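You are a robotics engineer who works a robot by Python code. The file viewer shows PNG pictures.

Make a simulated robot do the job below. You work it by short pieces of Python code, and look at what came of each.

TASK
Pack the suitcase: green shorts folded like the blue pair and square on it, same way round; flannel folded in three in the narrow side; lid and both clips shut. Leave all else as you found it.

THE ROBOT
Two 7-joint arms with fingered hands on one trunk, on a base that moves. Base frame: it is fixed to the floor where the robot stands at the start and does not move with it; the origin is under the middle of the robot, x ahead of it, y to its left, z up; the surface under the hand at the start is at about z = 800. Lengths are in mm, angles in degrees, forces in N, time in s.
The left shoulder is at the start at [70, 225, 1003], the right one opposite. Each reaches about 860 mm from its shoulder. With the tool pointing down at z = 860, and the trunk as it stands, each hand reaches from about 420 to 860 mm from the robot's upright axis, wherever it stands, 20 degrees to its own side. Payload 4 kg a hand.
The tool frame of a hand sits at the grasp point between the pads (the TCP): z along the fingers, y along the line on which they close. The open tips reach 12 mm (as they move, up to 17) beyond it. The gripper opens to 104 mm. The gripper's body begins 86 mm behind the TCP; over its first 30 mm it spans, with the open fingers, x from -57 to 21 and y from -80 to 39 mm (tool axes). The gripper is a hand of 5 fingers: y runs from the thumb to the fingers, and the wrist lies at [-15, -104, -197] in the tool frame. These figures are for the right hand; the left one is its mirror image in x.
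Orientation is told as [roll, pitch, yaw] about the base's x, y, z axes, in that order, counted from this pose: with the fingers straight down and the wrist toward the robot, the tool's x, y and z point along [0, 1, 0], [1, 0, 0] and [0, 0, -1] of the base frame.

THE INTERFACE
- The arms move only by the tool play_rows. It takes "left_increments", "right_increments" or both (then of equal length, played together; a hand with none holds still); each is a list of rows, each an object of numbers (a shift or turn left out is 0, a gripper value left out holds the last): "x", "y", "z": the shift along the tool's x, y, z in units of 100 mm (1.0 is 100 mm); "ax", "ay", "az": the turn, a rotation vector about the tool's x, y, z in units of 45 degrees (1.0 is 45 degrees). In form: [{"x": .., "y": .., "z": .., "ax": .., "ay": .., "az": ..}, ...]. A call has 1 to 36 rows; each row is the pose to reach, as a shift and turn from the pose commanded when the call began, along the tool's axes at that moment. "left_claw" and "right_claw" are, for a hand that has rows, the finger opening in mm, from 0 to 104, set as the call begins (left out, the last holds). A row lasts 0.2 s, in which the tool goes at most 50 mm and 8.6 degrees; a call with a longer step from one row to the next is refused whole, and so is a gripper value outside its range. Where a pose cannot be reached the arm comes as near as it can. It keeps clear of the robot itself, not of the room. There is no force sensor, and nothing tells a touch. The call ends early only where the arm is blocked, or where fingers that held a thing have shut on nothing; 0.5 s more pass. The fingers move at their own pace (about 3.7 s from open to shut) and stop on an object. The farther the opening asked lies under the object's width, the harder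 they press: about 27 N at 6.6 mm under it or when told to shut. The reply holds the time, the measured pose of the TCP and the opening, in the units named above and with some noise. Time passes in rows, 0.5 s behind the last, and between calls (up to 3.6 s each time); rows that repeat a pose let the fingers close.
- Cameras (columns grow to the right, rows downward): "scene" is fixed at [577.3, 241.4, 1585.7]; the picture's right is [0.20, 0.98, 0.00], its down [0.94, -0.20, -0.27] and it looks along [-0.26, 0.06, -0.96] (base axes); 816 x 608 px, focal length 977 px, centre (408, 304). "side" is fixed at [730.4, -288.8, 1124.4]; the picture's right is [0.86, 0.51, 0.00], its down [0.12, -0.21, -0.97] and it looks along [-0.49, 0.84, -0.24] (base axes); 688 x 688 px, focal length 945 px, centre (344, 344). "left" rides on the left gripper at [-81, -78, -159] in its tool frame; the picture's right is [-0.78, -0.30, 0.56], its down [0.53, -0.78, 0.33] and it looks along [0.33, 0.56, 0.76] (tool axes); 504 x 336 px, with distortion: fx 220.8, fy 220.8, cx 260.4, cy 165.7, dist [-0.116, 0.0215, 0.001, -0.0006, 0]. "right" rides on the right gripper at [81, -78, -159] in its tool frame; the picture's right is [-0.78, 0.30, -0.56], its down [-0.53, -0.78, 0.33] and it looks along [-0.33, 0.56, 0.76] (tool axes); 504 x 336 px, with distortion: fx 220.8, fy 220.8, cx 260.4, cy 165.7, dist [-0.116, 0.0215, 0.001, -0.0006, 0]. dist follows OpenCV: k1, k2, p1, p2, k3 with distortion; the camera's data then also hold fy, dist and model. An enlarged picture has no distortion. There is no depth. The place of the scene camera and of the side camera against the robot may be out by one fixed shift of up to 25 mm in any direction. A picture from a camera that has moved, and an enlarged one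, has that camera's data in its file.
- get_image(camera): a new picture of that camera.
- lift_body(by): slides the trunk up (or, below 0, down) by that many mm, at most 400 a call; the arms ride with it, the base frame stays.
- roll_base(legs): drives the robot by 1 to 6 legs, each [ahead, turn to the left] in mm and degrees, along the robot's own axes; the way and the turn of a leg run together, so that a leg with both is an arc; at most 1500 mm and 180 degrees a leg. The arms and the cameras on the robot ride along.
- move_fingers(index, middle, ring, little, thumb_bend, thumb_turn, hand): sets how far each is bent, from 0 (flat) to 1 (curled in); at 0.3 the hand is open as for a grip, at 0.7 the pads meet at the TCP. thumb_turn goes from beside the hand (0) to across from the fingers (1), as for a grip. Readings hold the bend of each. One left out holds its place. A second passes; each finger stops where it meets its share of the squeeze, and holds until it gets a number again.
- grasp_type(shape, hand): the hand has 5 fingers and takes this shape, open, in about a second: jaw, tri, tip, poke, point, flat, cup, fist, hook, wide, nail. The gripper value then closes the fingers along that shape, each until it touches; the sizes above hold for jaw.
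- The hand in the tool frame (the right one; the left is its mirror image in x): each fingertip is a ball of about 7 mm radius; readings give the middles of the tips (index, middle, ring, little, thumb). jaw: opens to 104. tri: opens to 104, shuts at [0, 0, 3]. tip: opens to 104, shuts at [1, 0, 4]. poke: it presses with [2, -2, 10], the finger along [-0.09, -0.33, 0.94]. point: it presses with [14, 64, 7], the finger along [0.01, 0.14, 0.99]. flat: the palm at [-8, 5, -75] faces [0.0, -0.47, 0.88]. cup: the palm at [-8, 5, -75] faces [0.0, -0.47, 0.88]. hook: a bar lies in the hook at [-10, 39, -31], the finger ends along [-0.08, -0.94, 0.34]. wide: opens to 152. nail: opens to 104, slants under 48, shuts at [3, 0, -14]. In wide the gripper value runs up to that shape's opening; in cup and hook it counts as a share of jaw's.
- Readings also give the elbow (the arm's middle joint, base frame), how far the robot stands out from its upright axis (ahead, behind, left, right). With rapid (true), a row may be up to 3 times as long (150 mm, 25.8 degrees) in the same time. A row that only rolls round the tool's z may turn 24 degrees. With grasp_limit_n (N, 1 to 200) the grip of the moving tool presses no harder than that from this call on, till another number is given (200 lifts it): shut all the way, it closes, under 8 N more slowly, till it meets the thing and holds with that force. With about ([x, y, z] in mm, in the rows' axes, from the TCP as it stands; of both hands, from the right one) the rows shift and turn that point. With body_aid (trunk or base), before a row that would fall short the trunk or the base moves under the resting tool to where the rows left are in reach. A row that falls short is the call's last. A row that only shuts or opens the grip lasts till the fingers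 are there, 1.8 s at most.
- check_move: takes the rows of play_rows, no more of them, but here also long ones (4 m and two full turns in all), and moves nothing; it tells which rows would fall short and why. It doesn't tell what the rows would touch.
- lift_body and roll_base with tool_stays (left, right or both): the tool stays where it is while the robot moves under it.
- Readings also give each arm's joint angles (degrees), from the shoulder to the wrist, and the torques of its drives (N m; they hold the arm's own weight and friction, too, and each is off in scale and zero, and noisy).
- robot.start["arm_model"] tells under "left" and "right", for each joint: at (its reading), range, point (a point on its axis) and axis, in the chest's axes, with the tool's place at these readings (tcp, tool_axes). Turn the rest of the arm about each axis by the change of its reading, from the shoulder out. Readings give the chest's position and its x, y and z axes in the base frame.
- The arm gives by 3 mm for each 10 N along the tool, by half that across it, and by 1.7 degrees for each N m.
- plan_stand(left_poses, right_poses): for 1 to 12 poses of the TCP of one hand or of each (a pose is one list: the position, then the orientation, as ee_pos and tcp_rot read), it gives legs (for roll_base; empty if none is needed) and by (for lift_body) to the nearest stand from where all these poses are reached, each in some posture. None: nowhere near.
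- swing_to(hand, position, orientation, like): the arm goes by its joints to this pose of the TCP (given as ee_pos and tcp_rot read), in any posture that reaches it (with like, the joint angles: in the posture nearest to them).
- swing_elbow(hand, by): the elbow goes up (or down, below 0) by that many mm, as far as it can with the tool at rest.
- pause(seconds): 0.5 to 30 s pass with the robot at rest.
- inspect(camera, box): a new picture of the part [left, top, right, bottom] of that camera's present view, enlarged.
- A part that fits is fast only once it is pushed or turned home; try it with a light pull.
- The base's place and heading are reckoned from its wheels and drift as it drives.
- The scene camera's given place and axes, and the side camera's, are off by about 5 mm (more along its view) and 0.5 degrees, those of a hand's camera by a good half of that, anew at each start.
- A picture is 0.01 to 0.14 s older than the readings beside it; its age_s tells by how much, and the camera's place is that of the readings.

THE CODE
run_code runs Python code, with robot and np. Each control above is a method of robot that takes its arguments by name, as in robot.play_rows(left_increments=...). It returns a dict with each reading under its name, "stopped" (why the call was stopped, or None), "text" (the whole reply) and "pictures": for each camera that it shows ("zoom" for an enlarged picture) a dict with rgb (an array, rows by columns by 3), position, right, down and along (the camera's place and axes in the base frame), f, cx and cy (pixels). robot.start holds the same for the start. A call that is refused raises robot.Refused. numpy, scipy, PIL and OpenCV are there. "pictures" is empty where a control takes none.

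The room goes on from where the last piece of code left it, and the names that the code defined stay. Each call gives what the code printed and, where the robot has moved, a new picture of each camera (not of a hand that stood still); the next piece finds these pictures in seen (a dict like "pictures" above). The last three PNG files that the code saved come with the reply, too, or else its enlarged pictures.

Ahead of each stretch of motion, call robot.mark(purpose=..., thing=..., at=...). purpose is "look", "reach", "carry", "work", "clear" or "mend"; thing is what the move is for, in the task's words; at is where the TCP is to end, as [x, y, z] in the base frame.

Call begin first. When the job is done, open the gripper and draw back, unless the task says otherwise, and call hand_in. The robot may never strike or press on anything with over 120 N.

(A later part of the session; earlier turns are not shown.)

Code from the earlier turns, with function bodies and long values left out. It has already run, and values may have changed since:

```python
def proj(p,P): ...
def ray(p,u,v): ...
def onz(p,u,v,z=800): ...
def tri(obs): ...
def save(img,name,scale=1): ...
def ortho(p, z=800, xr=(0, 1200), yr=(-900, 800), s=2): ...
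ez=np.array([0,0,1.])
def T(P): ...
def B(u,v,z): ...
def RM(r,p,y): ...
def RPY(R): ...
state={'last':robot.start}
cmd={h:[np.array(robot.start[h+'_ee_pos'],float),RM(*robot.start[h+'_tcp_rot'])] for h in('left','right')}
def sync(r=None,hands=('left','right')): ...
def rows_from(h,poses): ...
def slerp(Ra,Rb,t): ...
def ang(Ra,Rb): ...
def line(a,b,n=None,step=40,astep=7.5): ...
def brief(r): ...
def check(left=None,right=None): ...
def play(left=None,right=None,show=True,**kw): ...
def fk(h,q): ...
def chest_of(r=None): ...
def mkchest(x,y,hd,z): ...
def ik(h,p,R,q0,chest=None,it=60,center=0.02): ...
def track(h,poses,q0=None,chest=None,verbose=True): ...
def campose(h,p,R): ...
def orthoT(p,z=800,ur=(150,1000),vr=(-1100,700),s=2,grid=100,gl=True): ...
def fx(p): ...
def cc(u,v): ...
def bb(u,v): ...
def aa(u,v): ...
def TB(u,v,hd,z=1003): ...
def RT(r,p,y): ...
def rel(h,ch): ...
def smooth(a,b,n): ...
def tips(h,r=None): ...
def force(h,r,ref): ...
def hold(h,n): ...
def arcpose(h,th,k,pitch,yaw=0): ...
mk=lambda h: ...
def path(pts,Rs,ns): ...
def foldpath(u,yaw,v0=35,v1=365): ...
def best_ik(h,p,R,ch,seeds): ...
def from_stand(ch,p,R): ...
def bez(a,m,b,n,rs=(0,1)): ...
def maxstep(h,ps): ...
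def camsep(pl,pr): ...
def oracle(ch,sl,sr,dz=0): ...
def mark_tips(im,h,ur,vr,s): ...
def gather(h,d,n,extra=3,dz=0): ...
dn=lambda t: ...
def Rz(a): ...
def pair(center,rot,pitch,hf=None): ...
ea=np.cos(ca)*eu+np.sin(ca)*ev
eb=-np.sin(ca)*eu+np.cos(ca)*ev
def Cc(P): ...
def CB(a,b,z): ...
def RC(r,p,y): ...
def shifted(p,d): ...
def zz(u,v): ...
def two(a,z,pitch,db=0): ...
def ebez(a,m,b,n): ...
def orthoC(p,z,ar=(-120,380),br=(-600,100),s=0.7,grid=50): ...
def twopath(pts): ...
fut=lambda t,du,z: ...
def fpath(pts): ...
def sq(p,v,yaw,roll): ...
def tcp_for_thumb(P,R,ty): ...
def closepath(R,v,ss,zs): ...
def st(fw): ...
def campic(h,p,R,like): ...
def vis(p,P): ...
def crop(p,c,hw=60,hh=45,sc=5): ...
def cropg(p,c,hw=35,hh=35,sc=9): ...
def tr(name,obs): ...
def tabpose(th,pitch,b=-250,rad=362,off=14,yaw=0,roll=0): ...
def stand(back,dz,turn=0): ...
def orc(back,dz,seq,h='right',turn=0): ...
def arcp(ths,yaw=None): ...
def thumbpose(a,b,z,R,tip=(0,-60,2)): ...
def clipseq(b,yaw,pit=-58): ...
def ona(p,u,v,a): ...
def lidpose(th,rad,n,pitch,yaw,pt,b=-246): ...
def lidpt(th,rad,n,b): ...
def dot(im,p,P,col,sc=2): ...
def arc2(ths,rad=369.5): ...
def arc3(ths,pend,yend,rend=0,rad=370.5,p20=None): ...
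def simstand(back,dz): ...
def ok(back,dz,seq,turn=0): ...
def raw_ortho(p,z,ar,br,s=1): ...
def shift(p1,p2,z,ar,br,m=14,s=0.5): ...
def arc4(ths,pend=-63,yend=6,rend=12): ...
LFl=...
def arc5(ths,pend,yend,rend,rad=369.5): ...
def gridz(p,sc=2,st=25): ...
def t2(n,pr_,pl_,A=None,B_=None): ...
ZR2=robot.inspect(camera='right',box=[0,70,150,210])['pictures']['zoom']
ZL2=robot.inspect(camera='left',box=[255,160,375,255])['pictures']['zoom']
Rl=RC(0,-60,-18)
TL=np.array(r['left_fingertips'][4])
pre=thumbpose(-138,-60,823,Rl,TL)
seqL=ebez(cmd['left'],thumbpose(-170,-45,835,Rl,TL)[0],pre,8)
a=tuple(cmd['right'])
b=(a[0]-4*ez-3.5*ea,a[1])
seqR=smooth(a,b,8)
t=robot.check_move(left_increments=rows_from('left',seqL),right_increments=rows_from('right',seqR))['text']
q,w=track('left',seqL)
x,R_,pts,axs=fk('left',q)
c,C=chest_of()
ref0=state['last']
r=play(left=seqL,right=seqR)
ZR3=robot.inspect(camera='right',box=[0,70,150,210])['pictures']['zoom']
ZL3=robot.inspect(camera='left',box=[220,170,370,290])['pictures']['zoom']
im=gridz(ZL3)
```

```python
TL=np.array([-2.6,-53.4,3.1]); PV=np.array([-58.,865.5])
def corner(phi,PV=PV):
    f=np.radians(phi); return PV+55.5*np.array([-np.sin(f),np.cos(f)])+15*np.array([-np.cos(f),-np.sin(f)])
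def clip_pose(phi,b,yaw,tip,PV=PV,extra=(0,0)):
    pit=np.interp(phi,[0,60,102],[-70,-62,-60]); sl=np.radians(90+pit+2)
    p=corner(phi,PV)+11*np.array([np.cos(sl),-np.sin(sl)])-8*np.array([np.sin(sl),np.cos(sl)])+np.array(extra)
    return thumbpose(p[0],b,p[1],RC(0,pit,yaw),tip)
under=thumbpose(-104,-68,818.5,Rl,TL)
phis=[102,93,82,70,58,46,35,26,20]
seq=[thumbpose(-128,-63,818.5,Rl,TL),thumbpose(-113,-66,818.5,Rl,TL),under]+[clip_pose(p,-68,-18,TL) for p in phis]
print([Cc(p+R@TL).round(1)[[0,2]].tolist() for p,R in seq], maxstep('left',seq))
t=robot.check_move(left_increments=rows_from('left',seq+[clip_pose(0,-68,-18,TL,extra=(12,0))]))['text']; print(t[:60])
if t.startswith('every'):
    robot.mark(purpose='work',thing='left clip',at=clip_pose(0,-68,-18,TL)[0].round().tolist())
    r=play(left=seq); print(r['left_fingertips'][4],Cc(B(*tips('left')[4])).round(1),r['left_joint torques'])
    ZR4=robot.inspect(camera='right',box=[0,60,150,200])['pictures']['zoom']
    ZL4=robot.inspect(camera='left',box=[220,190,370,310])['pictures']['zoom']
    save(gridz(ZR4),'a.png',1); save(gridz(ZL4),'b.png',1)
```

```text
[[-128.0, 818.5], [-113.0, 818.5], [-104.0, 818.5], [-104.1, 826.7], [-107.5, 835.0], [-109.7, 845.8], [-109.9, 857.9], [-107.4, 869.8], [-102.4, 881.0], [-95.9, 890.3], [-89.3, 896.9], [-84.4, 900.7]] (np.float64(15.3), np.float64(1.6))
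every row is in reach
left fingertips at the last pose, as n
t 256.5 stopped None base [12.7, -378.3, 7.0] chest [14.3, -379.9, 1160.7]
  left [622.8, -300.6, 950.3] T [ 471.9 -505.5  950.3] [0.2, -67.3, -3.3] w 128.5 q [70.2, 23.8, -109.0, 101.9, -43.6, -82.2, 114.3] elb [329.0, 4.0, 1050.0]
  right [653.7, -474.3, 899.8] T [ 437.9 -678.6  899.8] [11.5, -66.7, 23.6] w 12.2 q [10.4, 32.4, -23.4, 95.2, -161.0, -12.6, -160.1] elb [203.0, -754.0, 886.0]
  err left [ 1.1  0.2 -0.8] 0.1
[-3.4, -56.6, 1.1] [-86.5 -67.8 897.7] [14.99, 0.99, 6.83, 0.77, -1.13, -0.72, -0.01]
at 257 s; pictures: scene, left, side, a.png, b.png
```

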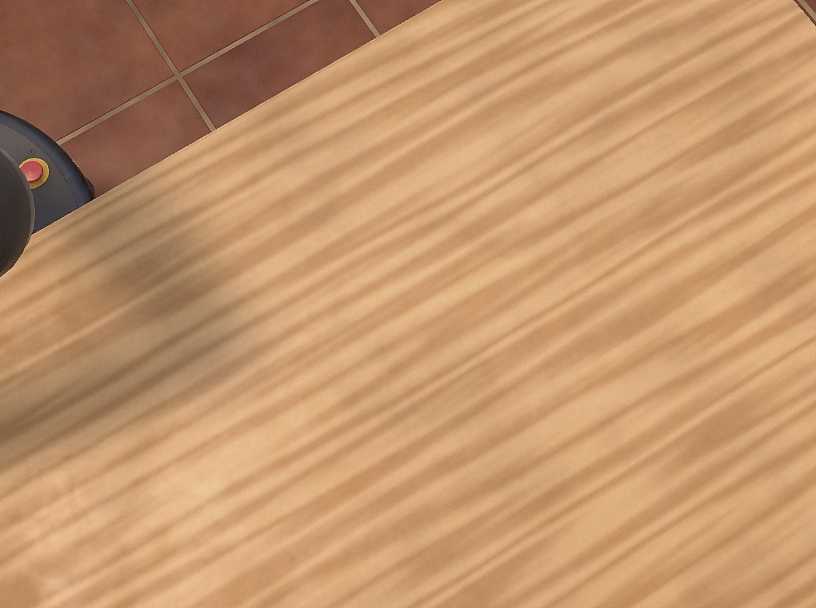

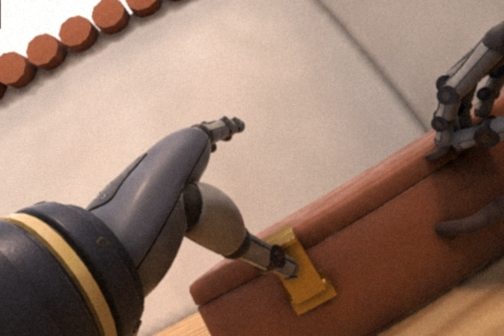

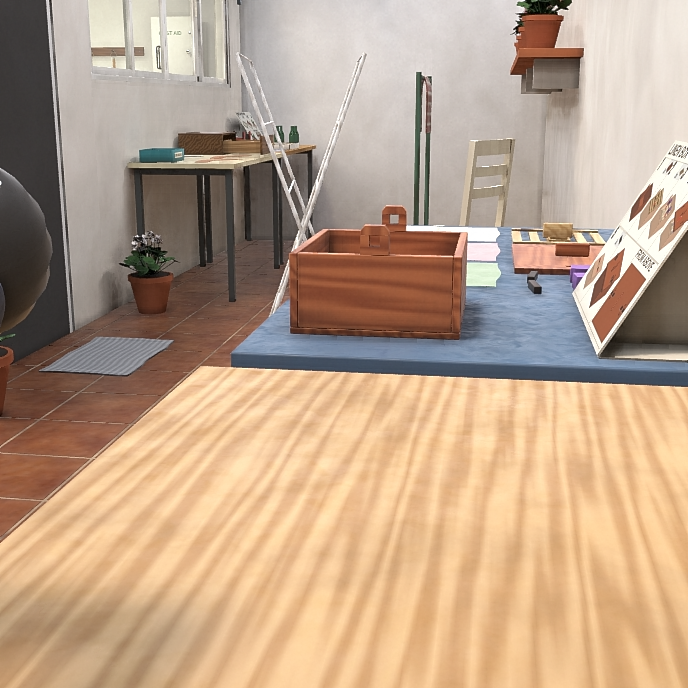

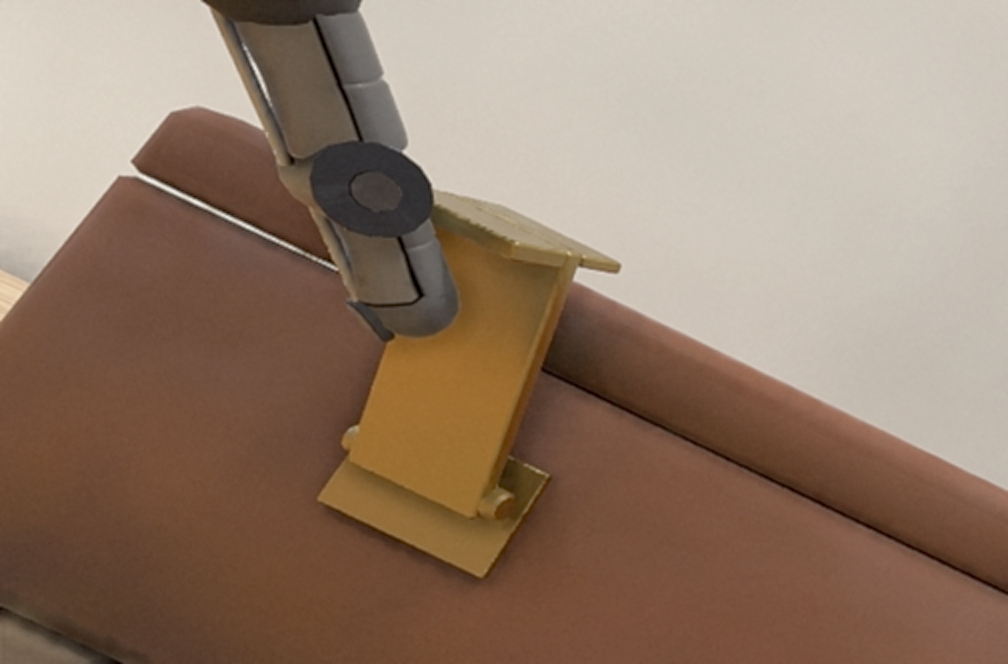

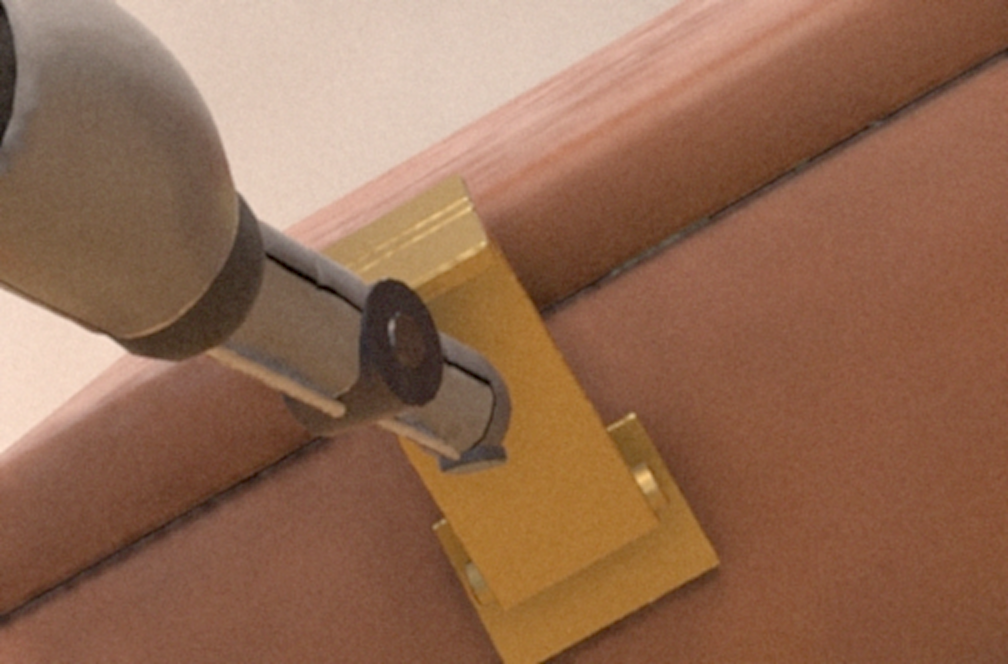

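```python
ref0=state['last']
seq=[clip_pose(p,-68,-18,TL) for p in(14,8,3)]+[clip_pose(0,-68,-18,TL,extra=(e,0)) for e in(0.5,3)]
r=play(left=seq); print(r['left_fingertips'][4],Cc(B(*tips('left')[4])).round(1),'F',force('left',r,ref0),'Fr',force('right',r,ref0))
ZR5=robot.inspect(camera='right',box=[0,60,150,200])['pictures']['zoom']
ZL5=robot.inspect(camera='left',box=[220,190,370,310])['pictures']['zoom']
save(gridz(ZR5),'a.png',1); save(gridz(ZL5),'b.png',1)
```

```text
t 258.0 stopped None base [12.7, -378.3, 7.0] chest [13.4, -379.9, 1160.1]
  left [638.2, -295.7, 959.6] T [ 488.1 -506.5  959.6] [-0.9, -69.5, -2.4] w 131.7 q [71.4, 23.5, -109.2, 99.0, -44.6, -80.9, 117.0] elb [332.0, 2.0, 1055.0]
  right [653.6, -474.3, 899.9] T [ 437.8 -678.6  899.9] [11.4, -66.6, 23.6] w 12.2 q [10.5, 32.4, -23.4, 95.2, -161.0, -12.5, -160.1] elb [204.0, -754.0, 885.0]
  err left [-2.  -0.6 -1.1] 0.6
[-1.8, -62.0, 0.2] [-70.6 -65.6 901.5] F [-7.4  3.4 -0.8] Fr [-0.2 -0.3 -0.6]
at 258 s; pictures: scene, left, side, a.png, b.png
```

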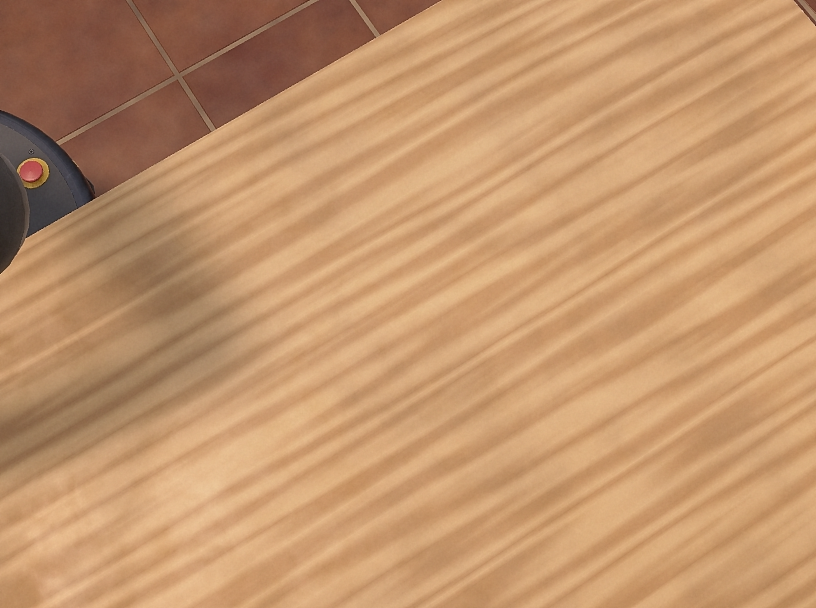

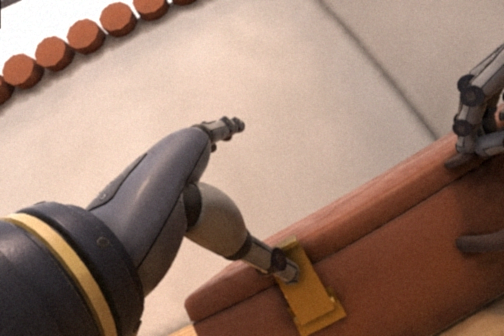

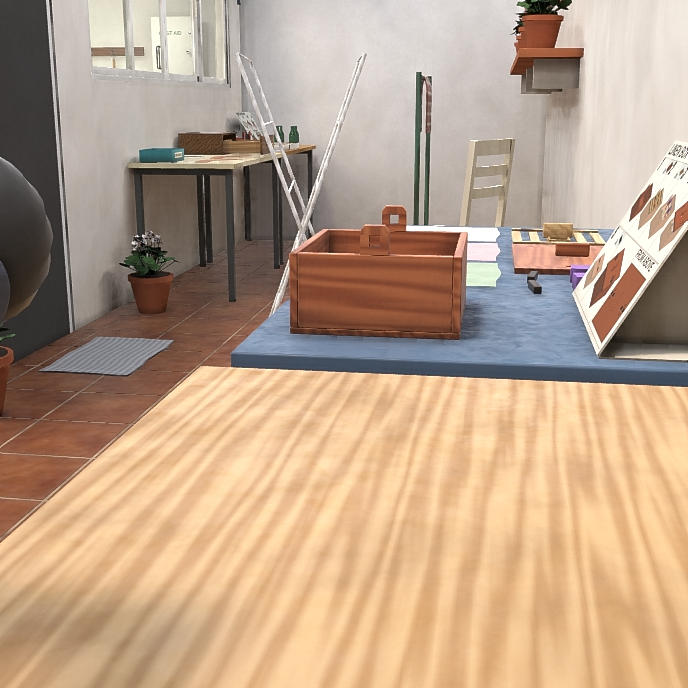

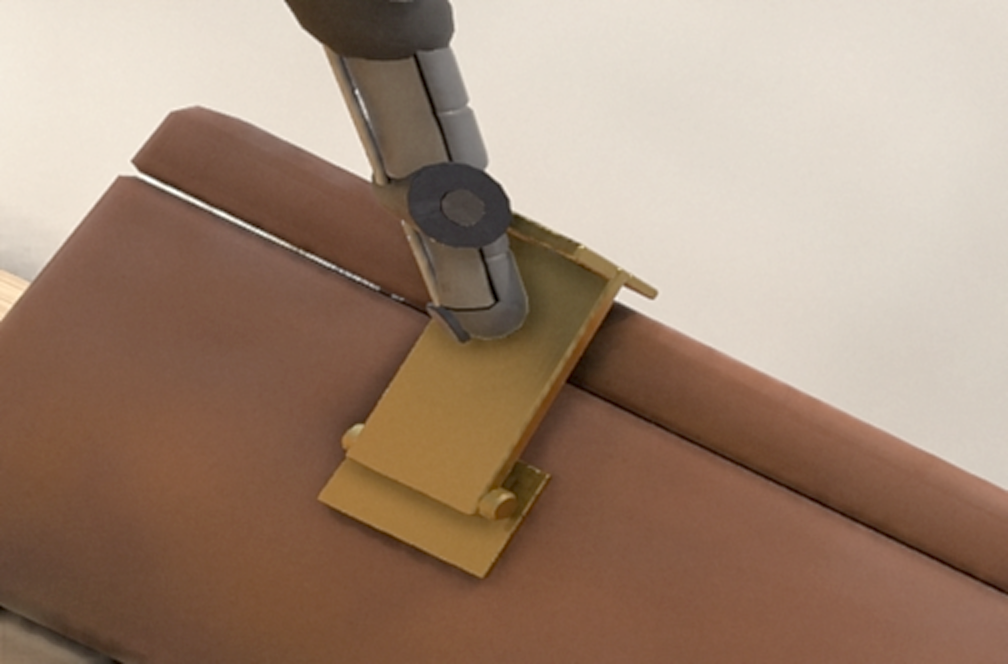

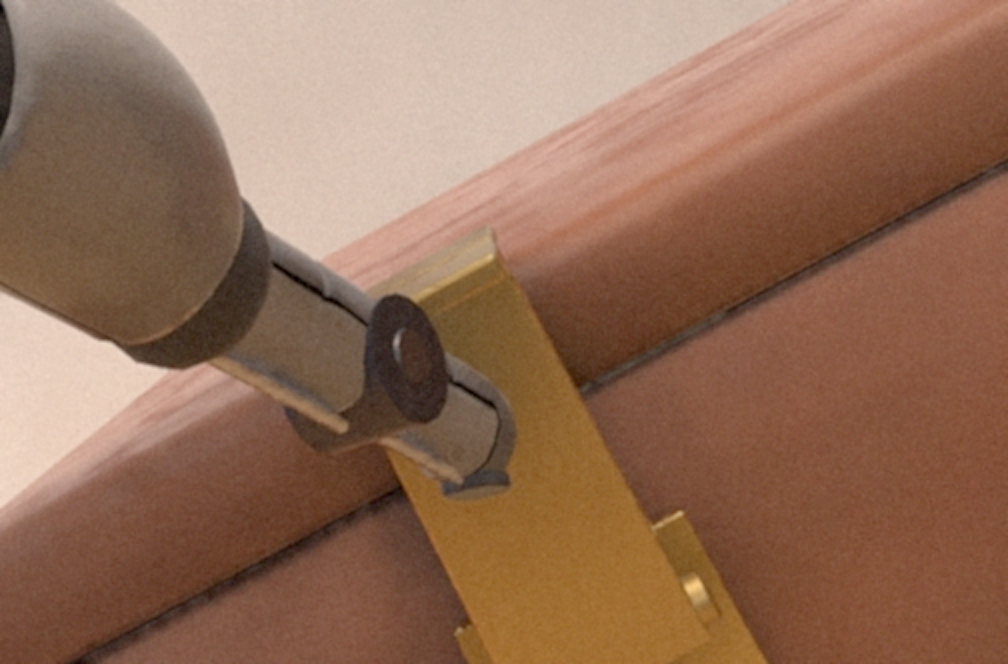

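```python
def onb(p,u,v,b):
    d=ray(p,u,v); o=np.array(p['position']); t=(b-Cc(o)[1])/(d@eb); return Cc(o+t*d)
def h2(uv): return ((uv[0]-.5)/2,(uv[1]-.5)/2)
Z6=robot.inspect(camera='right',box=[55,95,125,180])['pictures']['zoom']; save(gridz(Z6),'a.png',1)
for nm,p,top,bot in[('open',ZR3,(190,460),(478,462)),('20',ZR4,(572,258),(484,505)),('now',ZR5,(622,277),(485,506))]:
    A=onb(p,*h2(top),-81.5); Bp=onb(p,*h2(bot),-81.5); d=A-Bp; print(nm,A.round(1),Bp.round(1),np.degrees(np.arctan2(-d[0],d[2])).round(1))
A=onb(ZR5,*h2((551,476)),-87); Bp=onb(ZR5,*h2((483,577)),-87); d=A-Bp; print('plate',A.round(1),Bp.round(1),np.degrees(np.arctan2(-d[0],d[2])).round(1))
```

```text
open [-116.3  -81.5  850.2] [-61.2 -81.5 859.3] 99.4
20 [-79.2 -81.5 917.2] [-59.4 -81.5 860.7] 19.3
now [-63.3 -81.5 920.1] [-59.  -81.5 860.5] 4.2
plate [-54.1 -87.  872. ] [-54.7 -87.  845.8] -1.2
at 258 s; pictures: a.png
```

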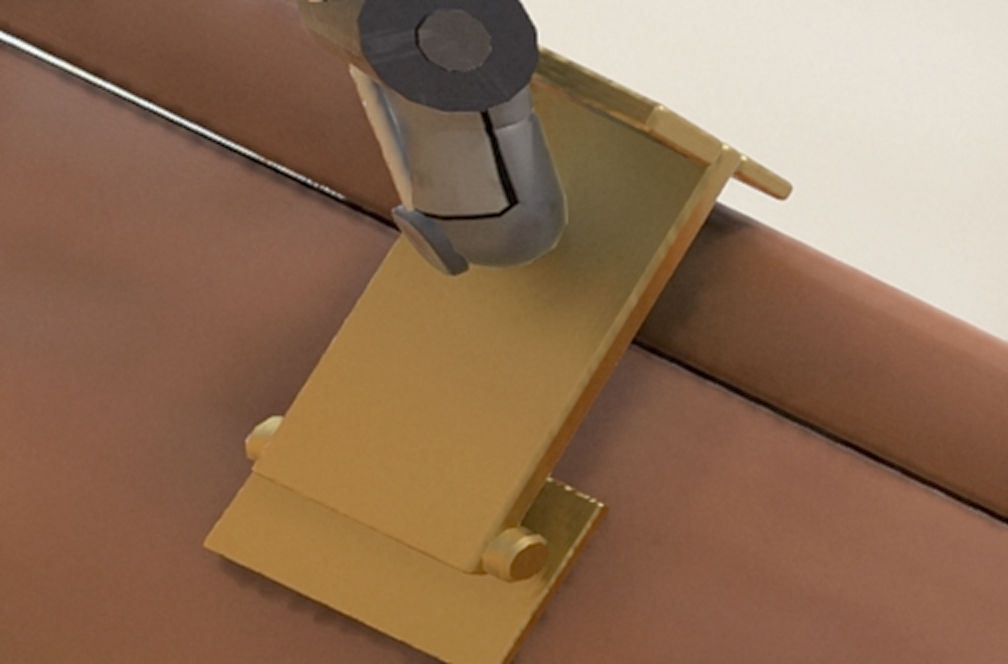

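```python
def clipang():
    z=robot.inspect(camera='right',box=[55,95,125,180])['pictures']['zoom']; return z
tipnow=cmd['left'][0]+cmd['left'][1]@TL; print(Cc(tipnow))
def tp(da,pit,dz=0): 
    A=Cc(tipnow); return thumbpose(A[0]+da,A[1],A[2]+dz,RC(0,pit,-18),TL)
seqL=[tp(1,-72),tp(2.5,-75),tp(4,-77),tp(6,-78)]
a=tuple(cmd['right']); seqR=smooth(a,(a[0]-2.5*ez,a[1]),2); seqR+=[seqR[-1]]*2
t=robot.check_move(left_increments=rows_from('left',seqL),right_increments=rows_from('right',seqR))['text']; print(t[:30])
r=play(left=seqL,right=seqR); print(r['left_fingertips'][4],Cc(B(*tips('left')[4])).round(1),'F',force('left',r,ref0),'Fr',force('right',r,ref0))
Z7=clipang(); save(gridz(Z7),'a.png',1)
```

```text
[-62.8 -68.  909.5]
every row is in reach
left fin
t 259.0 stopped None base [12.7, -378.3, 7.0] chest [12.4, -379.8, 1160.1]
  left [633.2, -295.0, 962.3] T [ 483.7 -504.   962.3] [-0.6, -76.9, -2.8] w 133.1 q [69.0, 22.4, -110.4, 95.3, -53.5, -84.4, 120.5] elb [330.0, -4.0, 1042.0]
  right [653.6, -474.3, 899.7] T [ 437.8 -678.6  899.7] [11.3, -66.8, 23.7] w 12.2 q [10.6, 32.4, -23.6, 94.8, -161.0, -12.9, -160.1] elb [204.0, -754.0, 885.0]
  err left [-5.6 -1.8 -0. ] 1.1
  err right [-3.8 -0.1  7.8] 0.9
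[-2.4, -61.8, 0.3] [-68.  -66.5 902. ] F [-11.4   2.8   0.1] Fr [ 3.  -0.3  1.3]
at 259 s; pictures: scene, left, side, a.png
```

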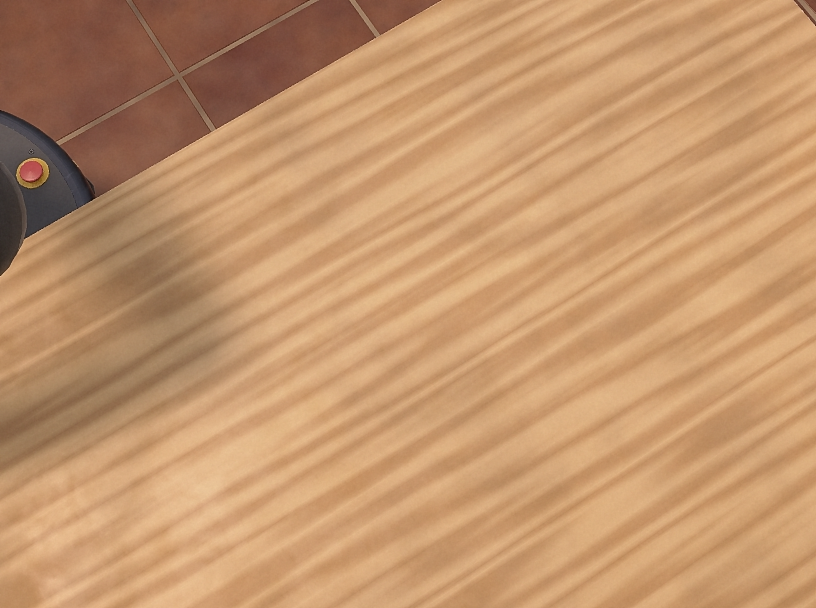

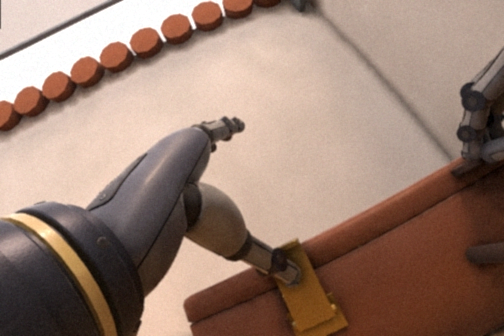

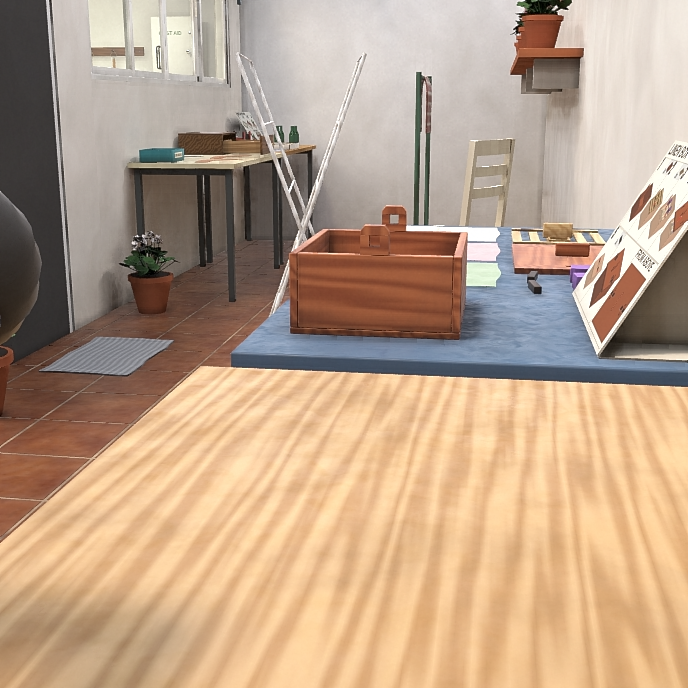

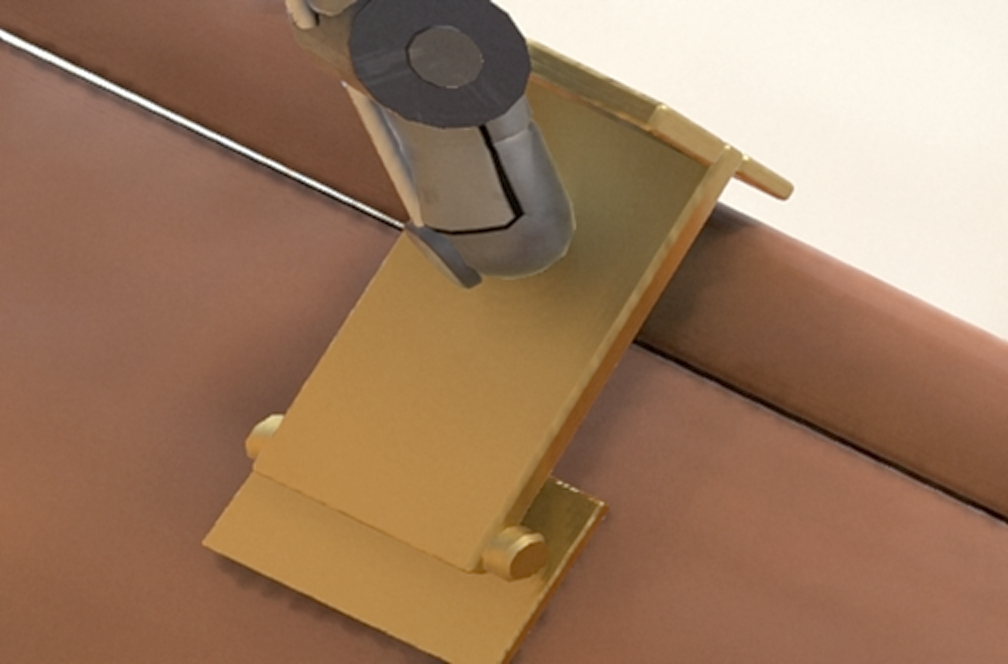

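```python
def edge_phi(p,u1,u2):
    n=np.cross(ray(p,*h2(u1)),ray(p,*h2(u2))); d=np.cross(n,eb); d*=np.sign(d[2]); return round(float(np.degrees(np.arctan2(-(d@ea),d[2]))),1)
print('lever right outer',edge_phi(Z7,(497,530),(722,152)),'lever right inner',edge_phi(Z7,(548,477),(742,157)),'lever left',edge_phi(Z7,(254,467),(406,225)))
print('plate right',edge_phi(Z7,(515,652),(605,505)),'plate left',edge_phi(Z7,(204,545),(250,475)))
Z8=robot.inspect(camera='right',box=[82,98,122,138])['pictures']['zoom']; save(gridz(Z8),'a.png',1)
Z9=robot.inspect(camera='left',box=[255,225,365,335])['pictures']['zoom']; save(gridz(Z9),'b.png',1)
print('case corner',edge_phi(ZR5,(0,330),(118,178)))
print('open',edge_phi(ZR3,(195,452),(478,455)))
```

```text
lever right outer 4.6 lever right inner 3.8 lever left 4.1
plate right 3.0 plate left 2.6
case corner 1.3
open -80.3
at 259 s; pictures: a.png, b.png
```

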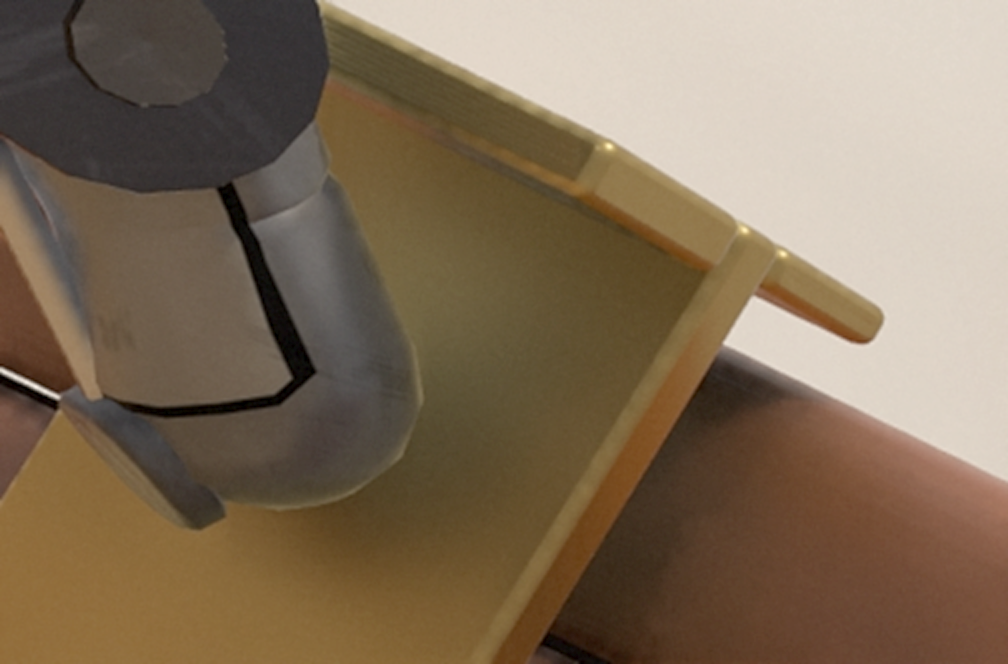

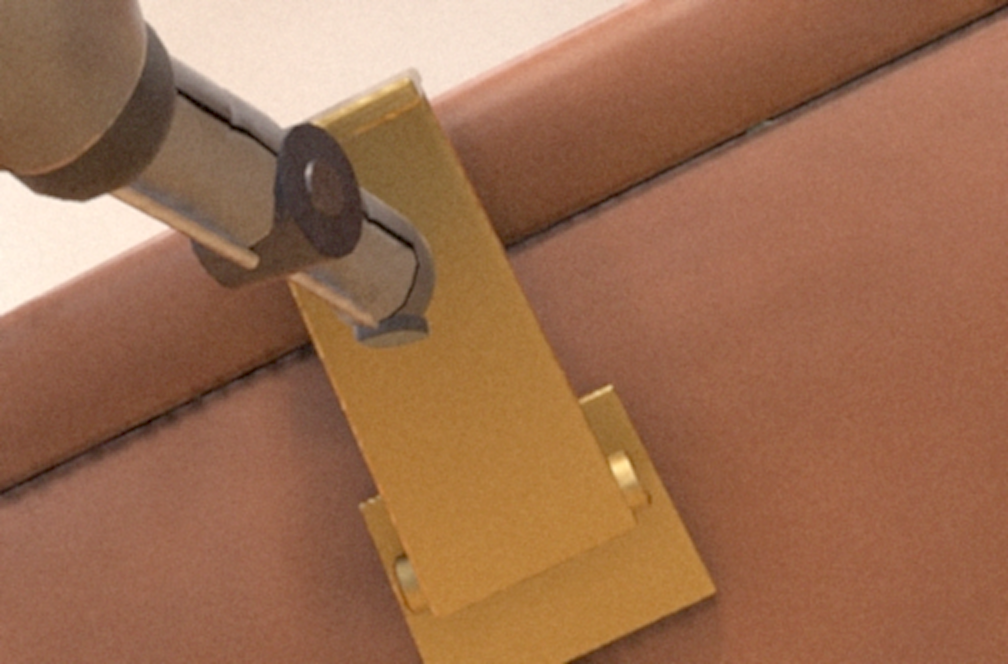

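```python
from scipy.ndimage import map_coordinates, gaussian_filter
def fitedge(img,p1,p2,w=7,n=40):
    I=gaussian_filter(img.astype(float),(1,1,0)); p1=np.array(p1,float); p2=np.array(p2,float); d=(p2-p1)/np.linalg.norm(p2-p1); nn=np.array([-d[1],d[0]]); pts=[]
    ss=np.arange(-w,w+.01,0.25)
    for t in np.linspace(0,1,n):
        c=p1+t*(p2-p1); P=c+ss[:,None]*nn
        v=np.stack([map_coordinates(I[...,k],[P[:,1],P[:,0]],order=1) for k in range(3)],1)
        g=np.linalg.norm(np.gradient(v,axis=0),axis=1); g=gaussian_filter(g,2); k=g.argmax(); m=(g>0.7*g[k])&(abs(ss-ss[k])<3)
        pts.append(c+nn*(ss[m]*g[m]).sum()/g[m].sum())
    pts=np.array(pts); 
    for _ in range(2):
        m=pts.mean(0); u=np.linalg.svd(pts-m)[2]; e=(pts-m)@u[1]; pts=pts[abs(e)<max(2*e.std(),0.3)]
    t=(pts-m)@u[0]; return m+u[0]*t.min(), m+u[0]*t.max(), e.std()
def plane(p,p1,p2,w=7):
    a,b,sd=fitedge(gridz(p),p1,p2,w); n=np.cross(ray(p,*h2(a)),ray(p,*h2(b))); return n/np.linalg.norm(n),sd
def phi_n(n): d=np.cross(n,eb); d*=np.sign(d[2]); return round(float(np.degrees(np.arctan2(-(d@ea),d[2]))),2)
ZW=robot.inspect(camera='right',box=[0,70,150,210])['pictures']['zoom']
E={}
for nm,p,a_,b_,w in[('lever R inner',Z7,(560,458),(712,208),6),('lever L',Z7,(262,455),(398,236),6),('plate R',Z7,(520,646),(602,512),6),('plate L',Z7,(208,540),(247,480),6),('case corner',ZR5,(8,320),(110,188),8),
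   ('L:lever R',Z9,(440,125),(575,390),6),('L:lever L',Z9,(300,305),(378,485),6),('L:plate R',Z9,(616,395),(710,587),6),('L:plate L',Z9,(364,515),(420,655),6)]:
    n,sd=plane(p,a_,b_,w); E[nm]=n; print(nm,phi_n(n),round(sd,2))
def dir2(n1,n2):
    d=np.cross(n1,n2); d*=np.sign(d[2]); return np.degrees([np.arctan2(-(d@ea),d[2]),np.arctan2(d@eb,d[2])]).round(2)
print('lever',dir2(E['lever R inner'],E['L:lever R']),dir2(E['lever L'],E['L:lever L']),'plate',dir2(E['plate R'],E['L:plate R']),dir2(E['plate L'],E['L:plate L']))
save(gridz(ZW),'a.png',1)
```

```text
lever R inner 2.89 0.4
lever L 3.39 0.25
plate R 1.41 0.33
plate L 0.25 0.25
case corner 0.24 0.09
L:lever R -13.25 0.71
L:lever L 3.4 0.23
L:plate R 2.35 0.27
L:plate L -2.23 0.31
lever [ 4.  -0.7] [3.4 0. ] plate [1.4 0. ] [ 1.1 -0.7]
at 259 s; pictures: a.png
```

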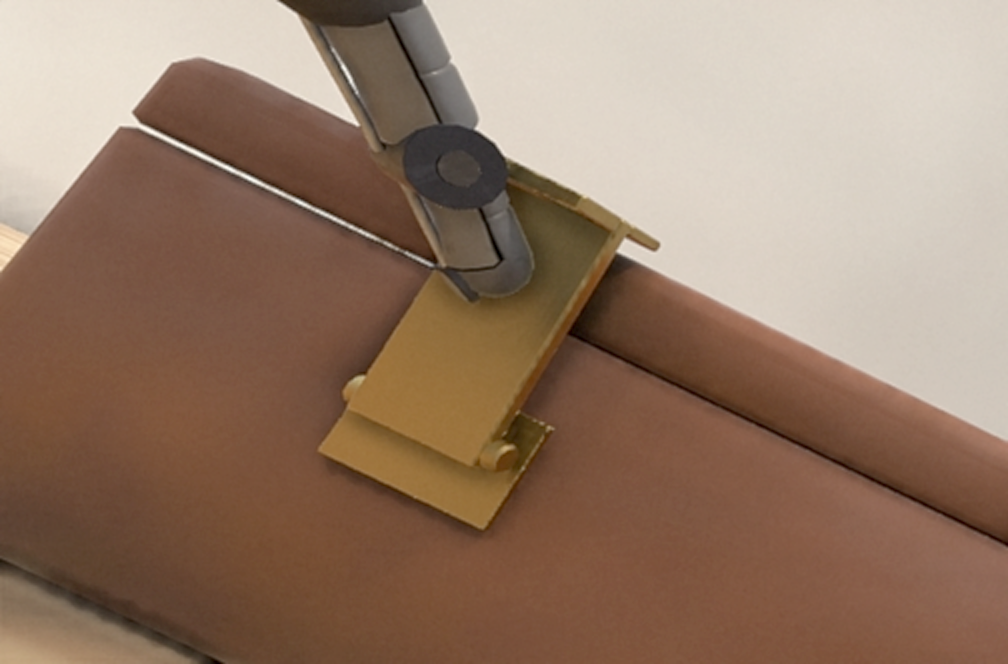

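```python
seqL=[tp(8,-79),tp(10,-80),tp(12,-80)]
r=play(left=seqL); print(r['left_fingertips'][4],Cc(B(*tips('left')[4])).round(1),'F',force('left',r,ref0),'Fr',force('right',r,ref0))
Z10=clipang(); save(gridz(Z10),'a.png',1)
for nm,a_,b_ in[('lever L',(262,455),(398,236)),('lever R',(560,458),(712,208)),('plate L',(208,540),(247,480))]:
    n,sd=plane(Z10,a_,b_,12); print(nm,phi_n(n),round(sd,2))
```

```text
t 260.0 stopped None base [12.7, -378.3, 7.0] chest [12.8, -379.5, 1160.1]
  left [636.0, -292.9, 962.8] T [ 487.  -503.1  962.8] [-2.3, -78.6, -1.3] w 133.7 q [68.5, 22.1, -110.4, 93.6, -55.4, -84.8, 122.0] elb [330.0, -6.0, 1039.0]
  right [655.6, -473.3, 899.7] T [ 440.1 -678.3  899.7] [11.4, -66.8, 23.6] w 12.2 q [10.9, 32.2, -23.6, 94.5, -161.0, -12.8, -160.1] elb [206.0, -753.0, 885.0]
  err left [-6.7 -1.4  0.2] 1.5
[-3.9, -64.0, -0.9] [-65.1 -67.  900.3] F [-15.9   5.8   2.6] Fr [13.1 -1.1  0.8]
lever L 0.31 4.16
lever R -3.47 3.7
plate L 0.07 0.28
at 260 s; pictures: scene, side, a.png
```

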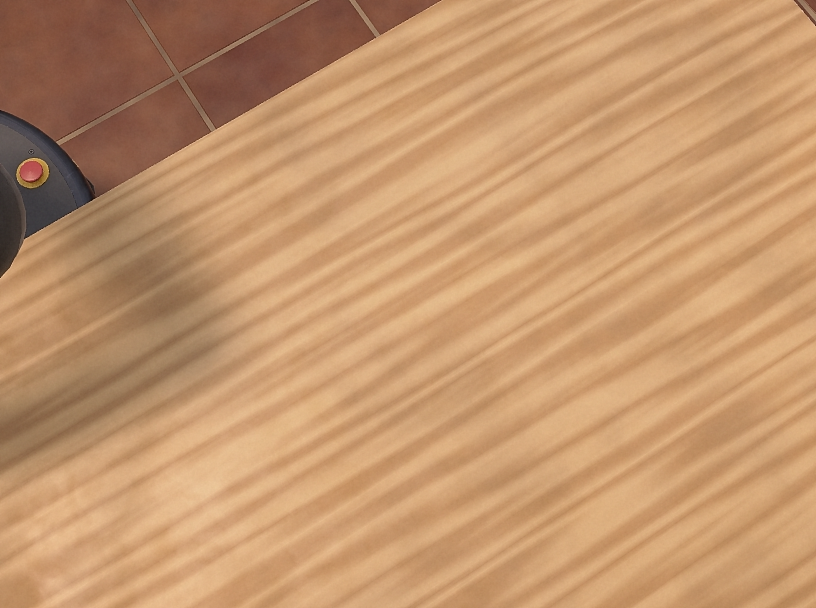

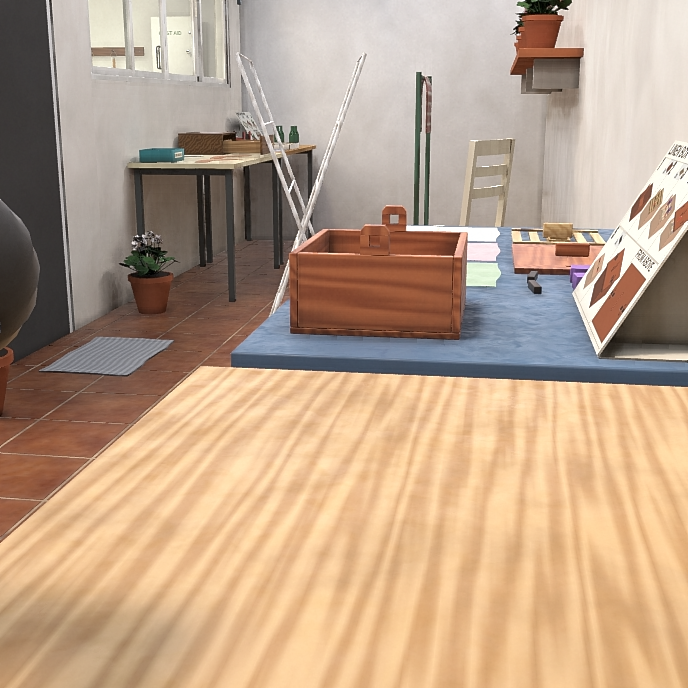

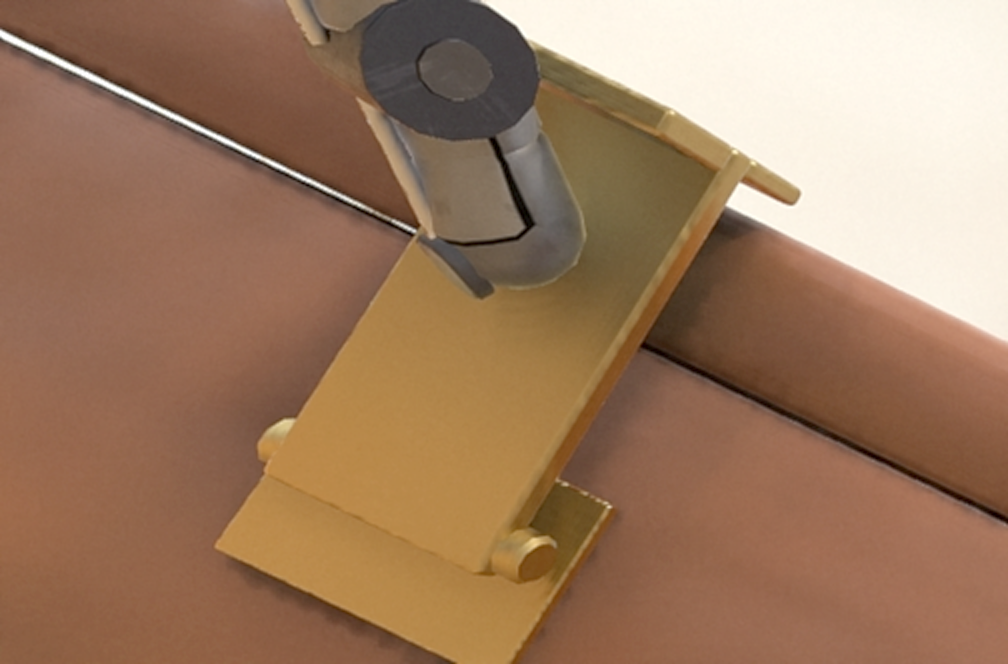

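```python
seqL=[tp(4,-81,1),tp(-4,-82,2),tp(-6,-82,3),tp(-2,-82,3.5),tp(4,-82,4),tp(9,-82,5),tp(13,-82,6),tp(15,-82,6)]
a=tuple(cmd['right']); seqR=[a]*3+line(a,(a[0]-2.5*ez-3.5*ea,a[1]),n=5)
t=robot.check_move(left_increments=rows_from('left',seqL),right_increments=rows_from('right',seqR))['text']; print(t[:30])
q,w=track('left',seqL); x,R_,pts,axs=fk('left',q); c,C=chest_of(); print([T(C@pts[i]+c).round().tolist() for i in(3,5,6)])
if t.startswith('every'):
    r=play(left=seqL,right=seqR); print(r['left_fingertips'][4],Cc(B(*tips('left')[4])).round(1),'F',force('left',r,ref0),'Fr',force('right',r,ref0),r['right_fingertips'])
    Z11=clipang(); save(gridz(Z11),'a.png',1)
    Z12=robot.inspect(camera='left',box=[420,90,504,200])['pictures']['zoom']; save(gridz(Z12),'b.png',1)
```

```text
every row is in reach
left fin
left q [ 45.3  22.8 -78.7  90.3 -77.7 -64.5 114.9] worst [ 0.   0.  33.5] elbow [263.1 -10.7 944.1]
[[241.0, -105.0, 944.0], [310.0, -404.0, 893.0], [354.0, -424.0, 920.0]]
t 262.0 stopped None base [12.7, -378.3, 7.0] chest [13.1, -379.3, 1160.5]
  left [636.6, -292.5, 967.8] T [ 487.7 -502.9  967.8] [-1.8, -80.4, -1.8] w 134.6 q [68.5, 21.8, -110.6, 92.9, -57.0, -85.5, 122.5] elb [331.0, -7.0, 1039.0]
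  right [654.8, -473.4, 899.1] T [ 439.3 -678.2  899.1] [11.3, -66.9, 23.6] w 12.2 q [10.6, 32.1, -23.5, 94.5, -161.1, -13.0, -160.2] elb [205.0, -753.0, 885.0]
  err left [-7.1 -1.9 -1. ] 1.7
  err right [0.8 1.7 9.7] 0.9
[-4.3, -63.3, -1.1] [-62.7 -67.5 905.6] F [-16.3   4.1  -0.1] Fr [18.8 -1.8  4.3] [[5.8, 20.6, 3.8], [-10.1, 21.5, 4.1], [-27.3, 22.0, 1.0], [-43.0, 19.0, -12.3], [2.2, 10.7, -2.7]]
at 262 s; pictures: scene, left, side, a.png, b.png
```

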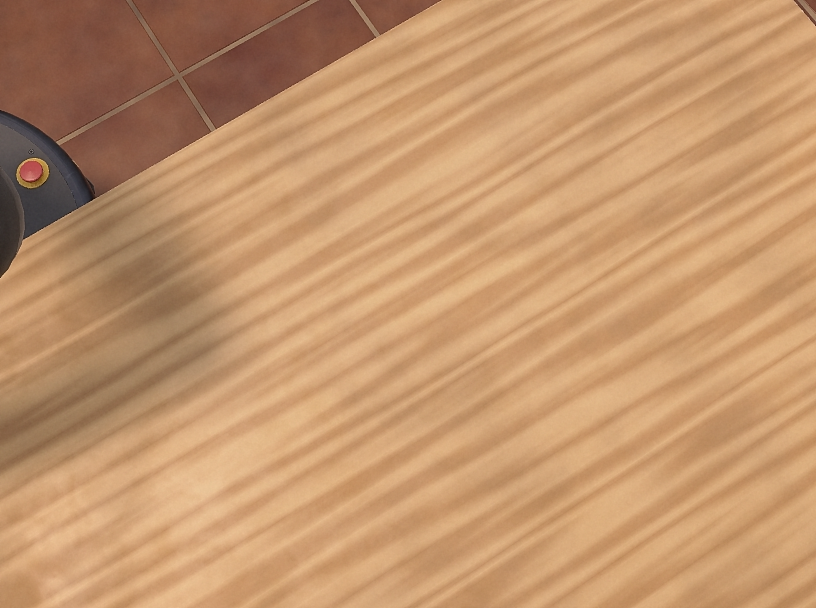

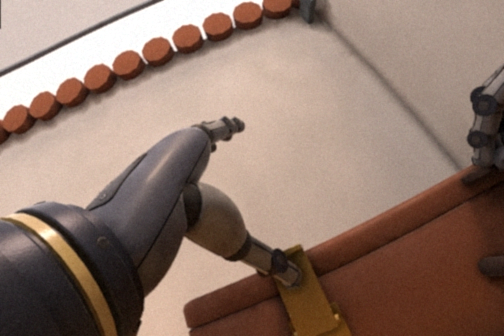

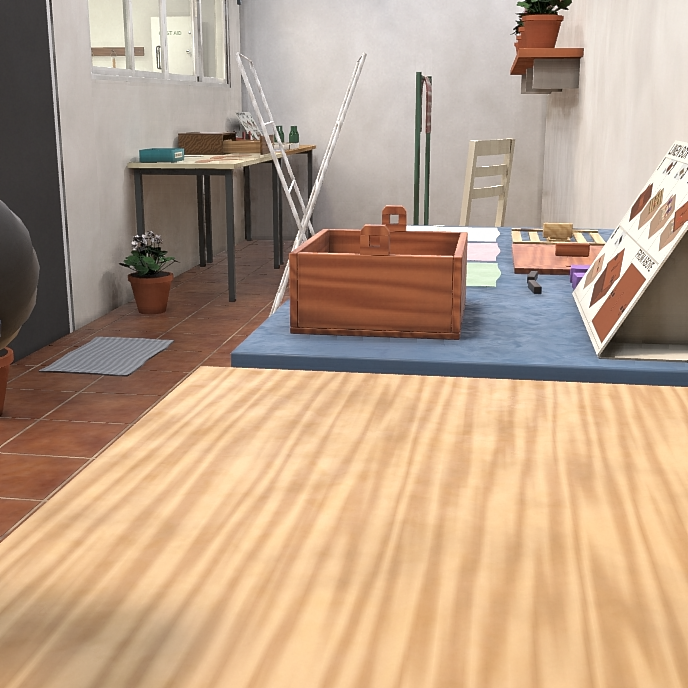

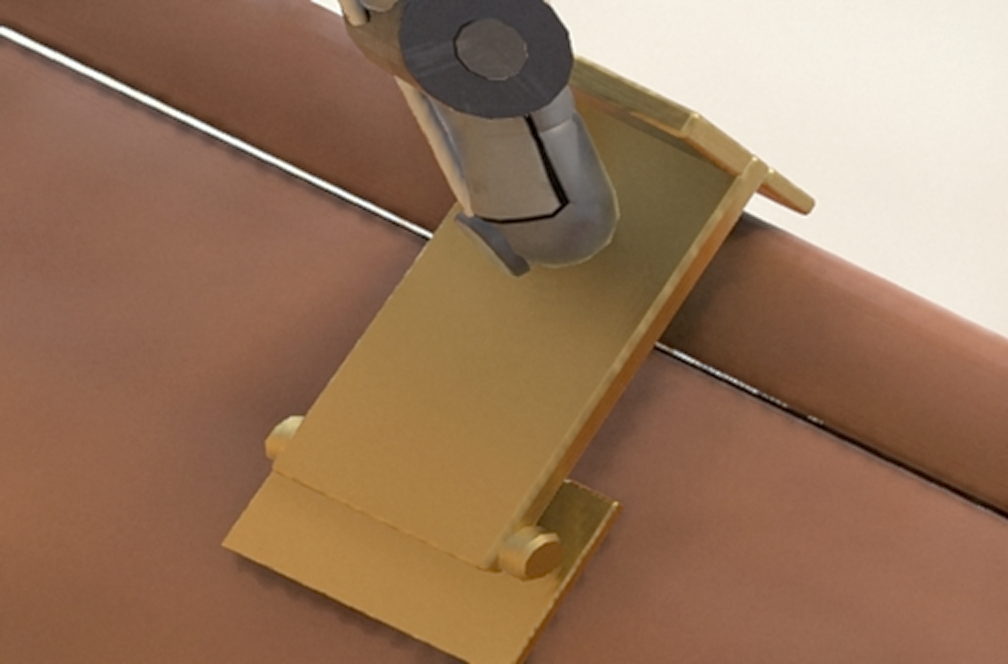

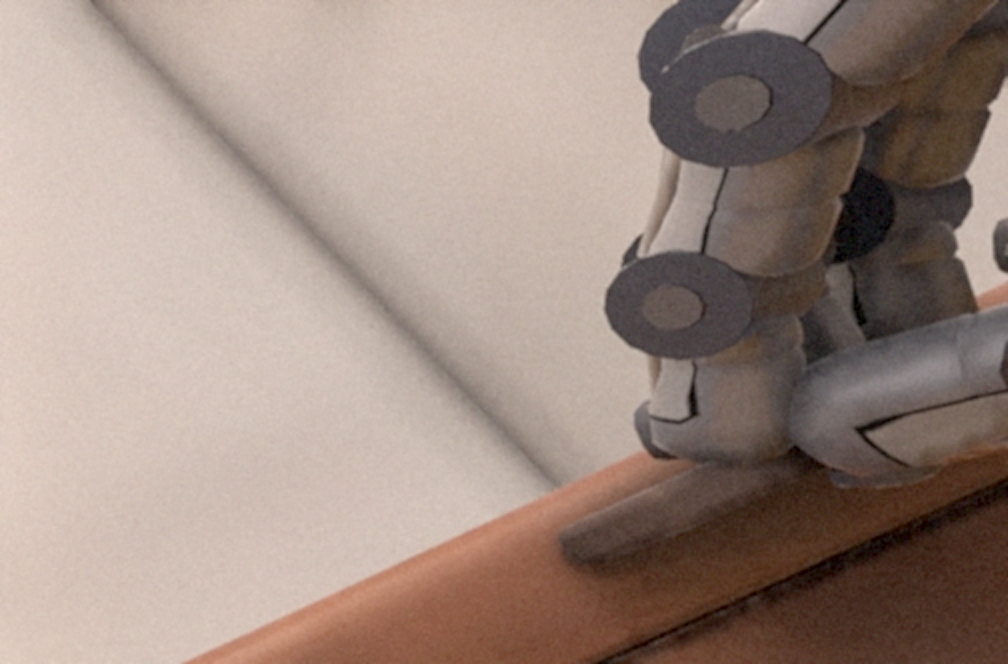

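```python
for nm,a_,b_,w in[('lever L',(282,455),(425,245),6),('lever R',(572,468),(738,215),6),('plate L',(227,539),(268,480),6),('plate R',(530,648),(617,514),6)]:
    n,sd=plane(Z11,a_,b_,w); print(nm,phi_n(n),round(sd,2))
LH=robot.get_image(camera='right')['pictures']['right']; LHl=robot.get_image(camera='left')['pictures']['left']
save(LH['rgb'],'a.png',2)
# right clip from the earlier left-camera pictures
for nm,p in(('LFl',LFl),):
    print(nm,Cc(p['position']).round(),proj(p,CB(-58,-448,866)).round(),proj(p,CB(-115,-448,854)).round())
save(cropg(LFl,(480,68),24,22,14),'b.png',1)
```

```text
lever L 0.31 0.31
lever R 0.11 0.2
plate L 0.66 0.21
plate R 0.37 0.13
LFl [-337.  -23.  979.] [476.  65.] [522.  56.]
at 262 s; pictures: a.png, b.png
```

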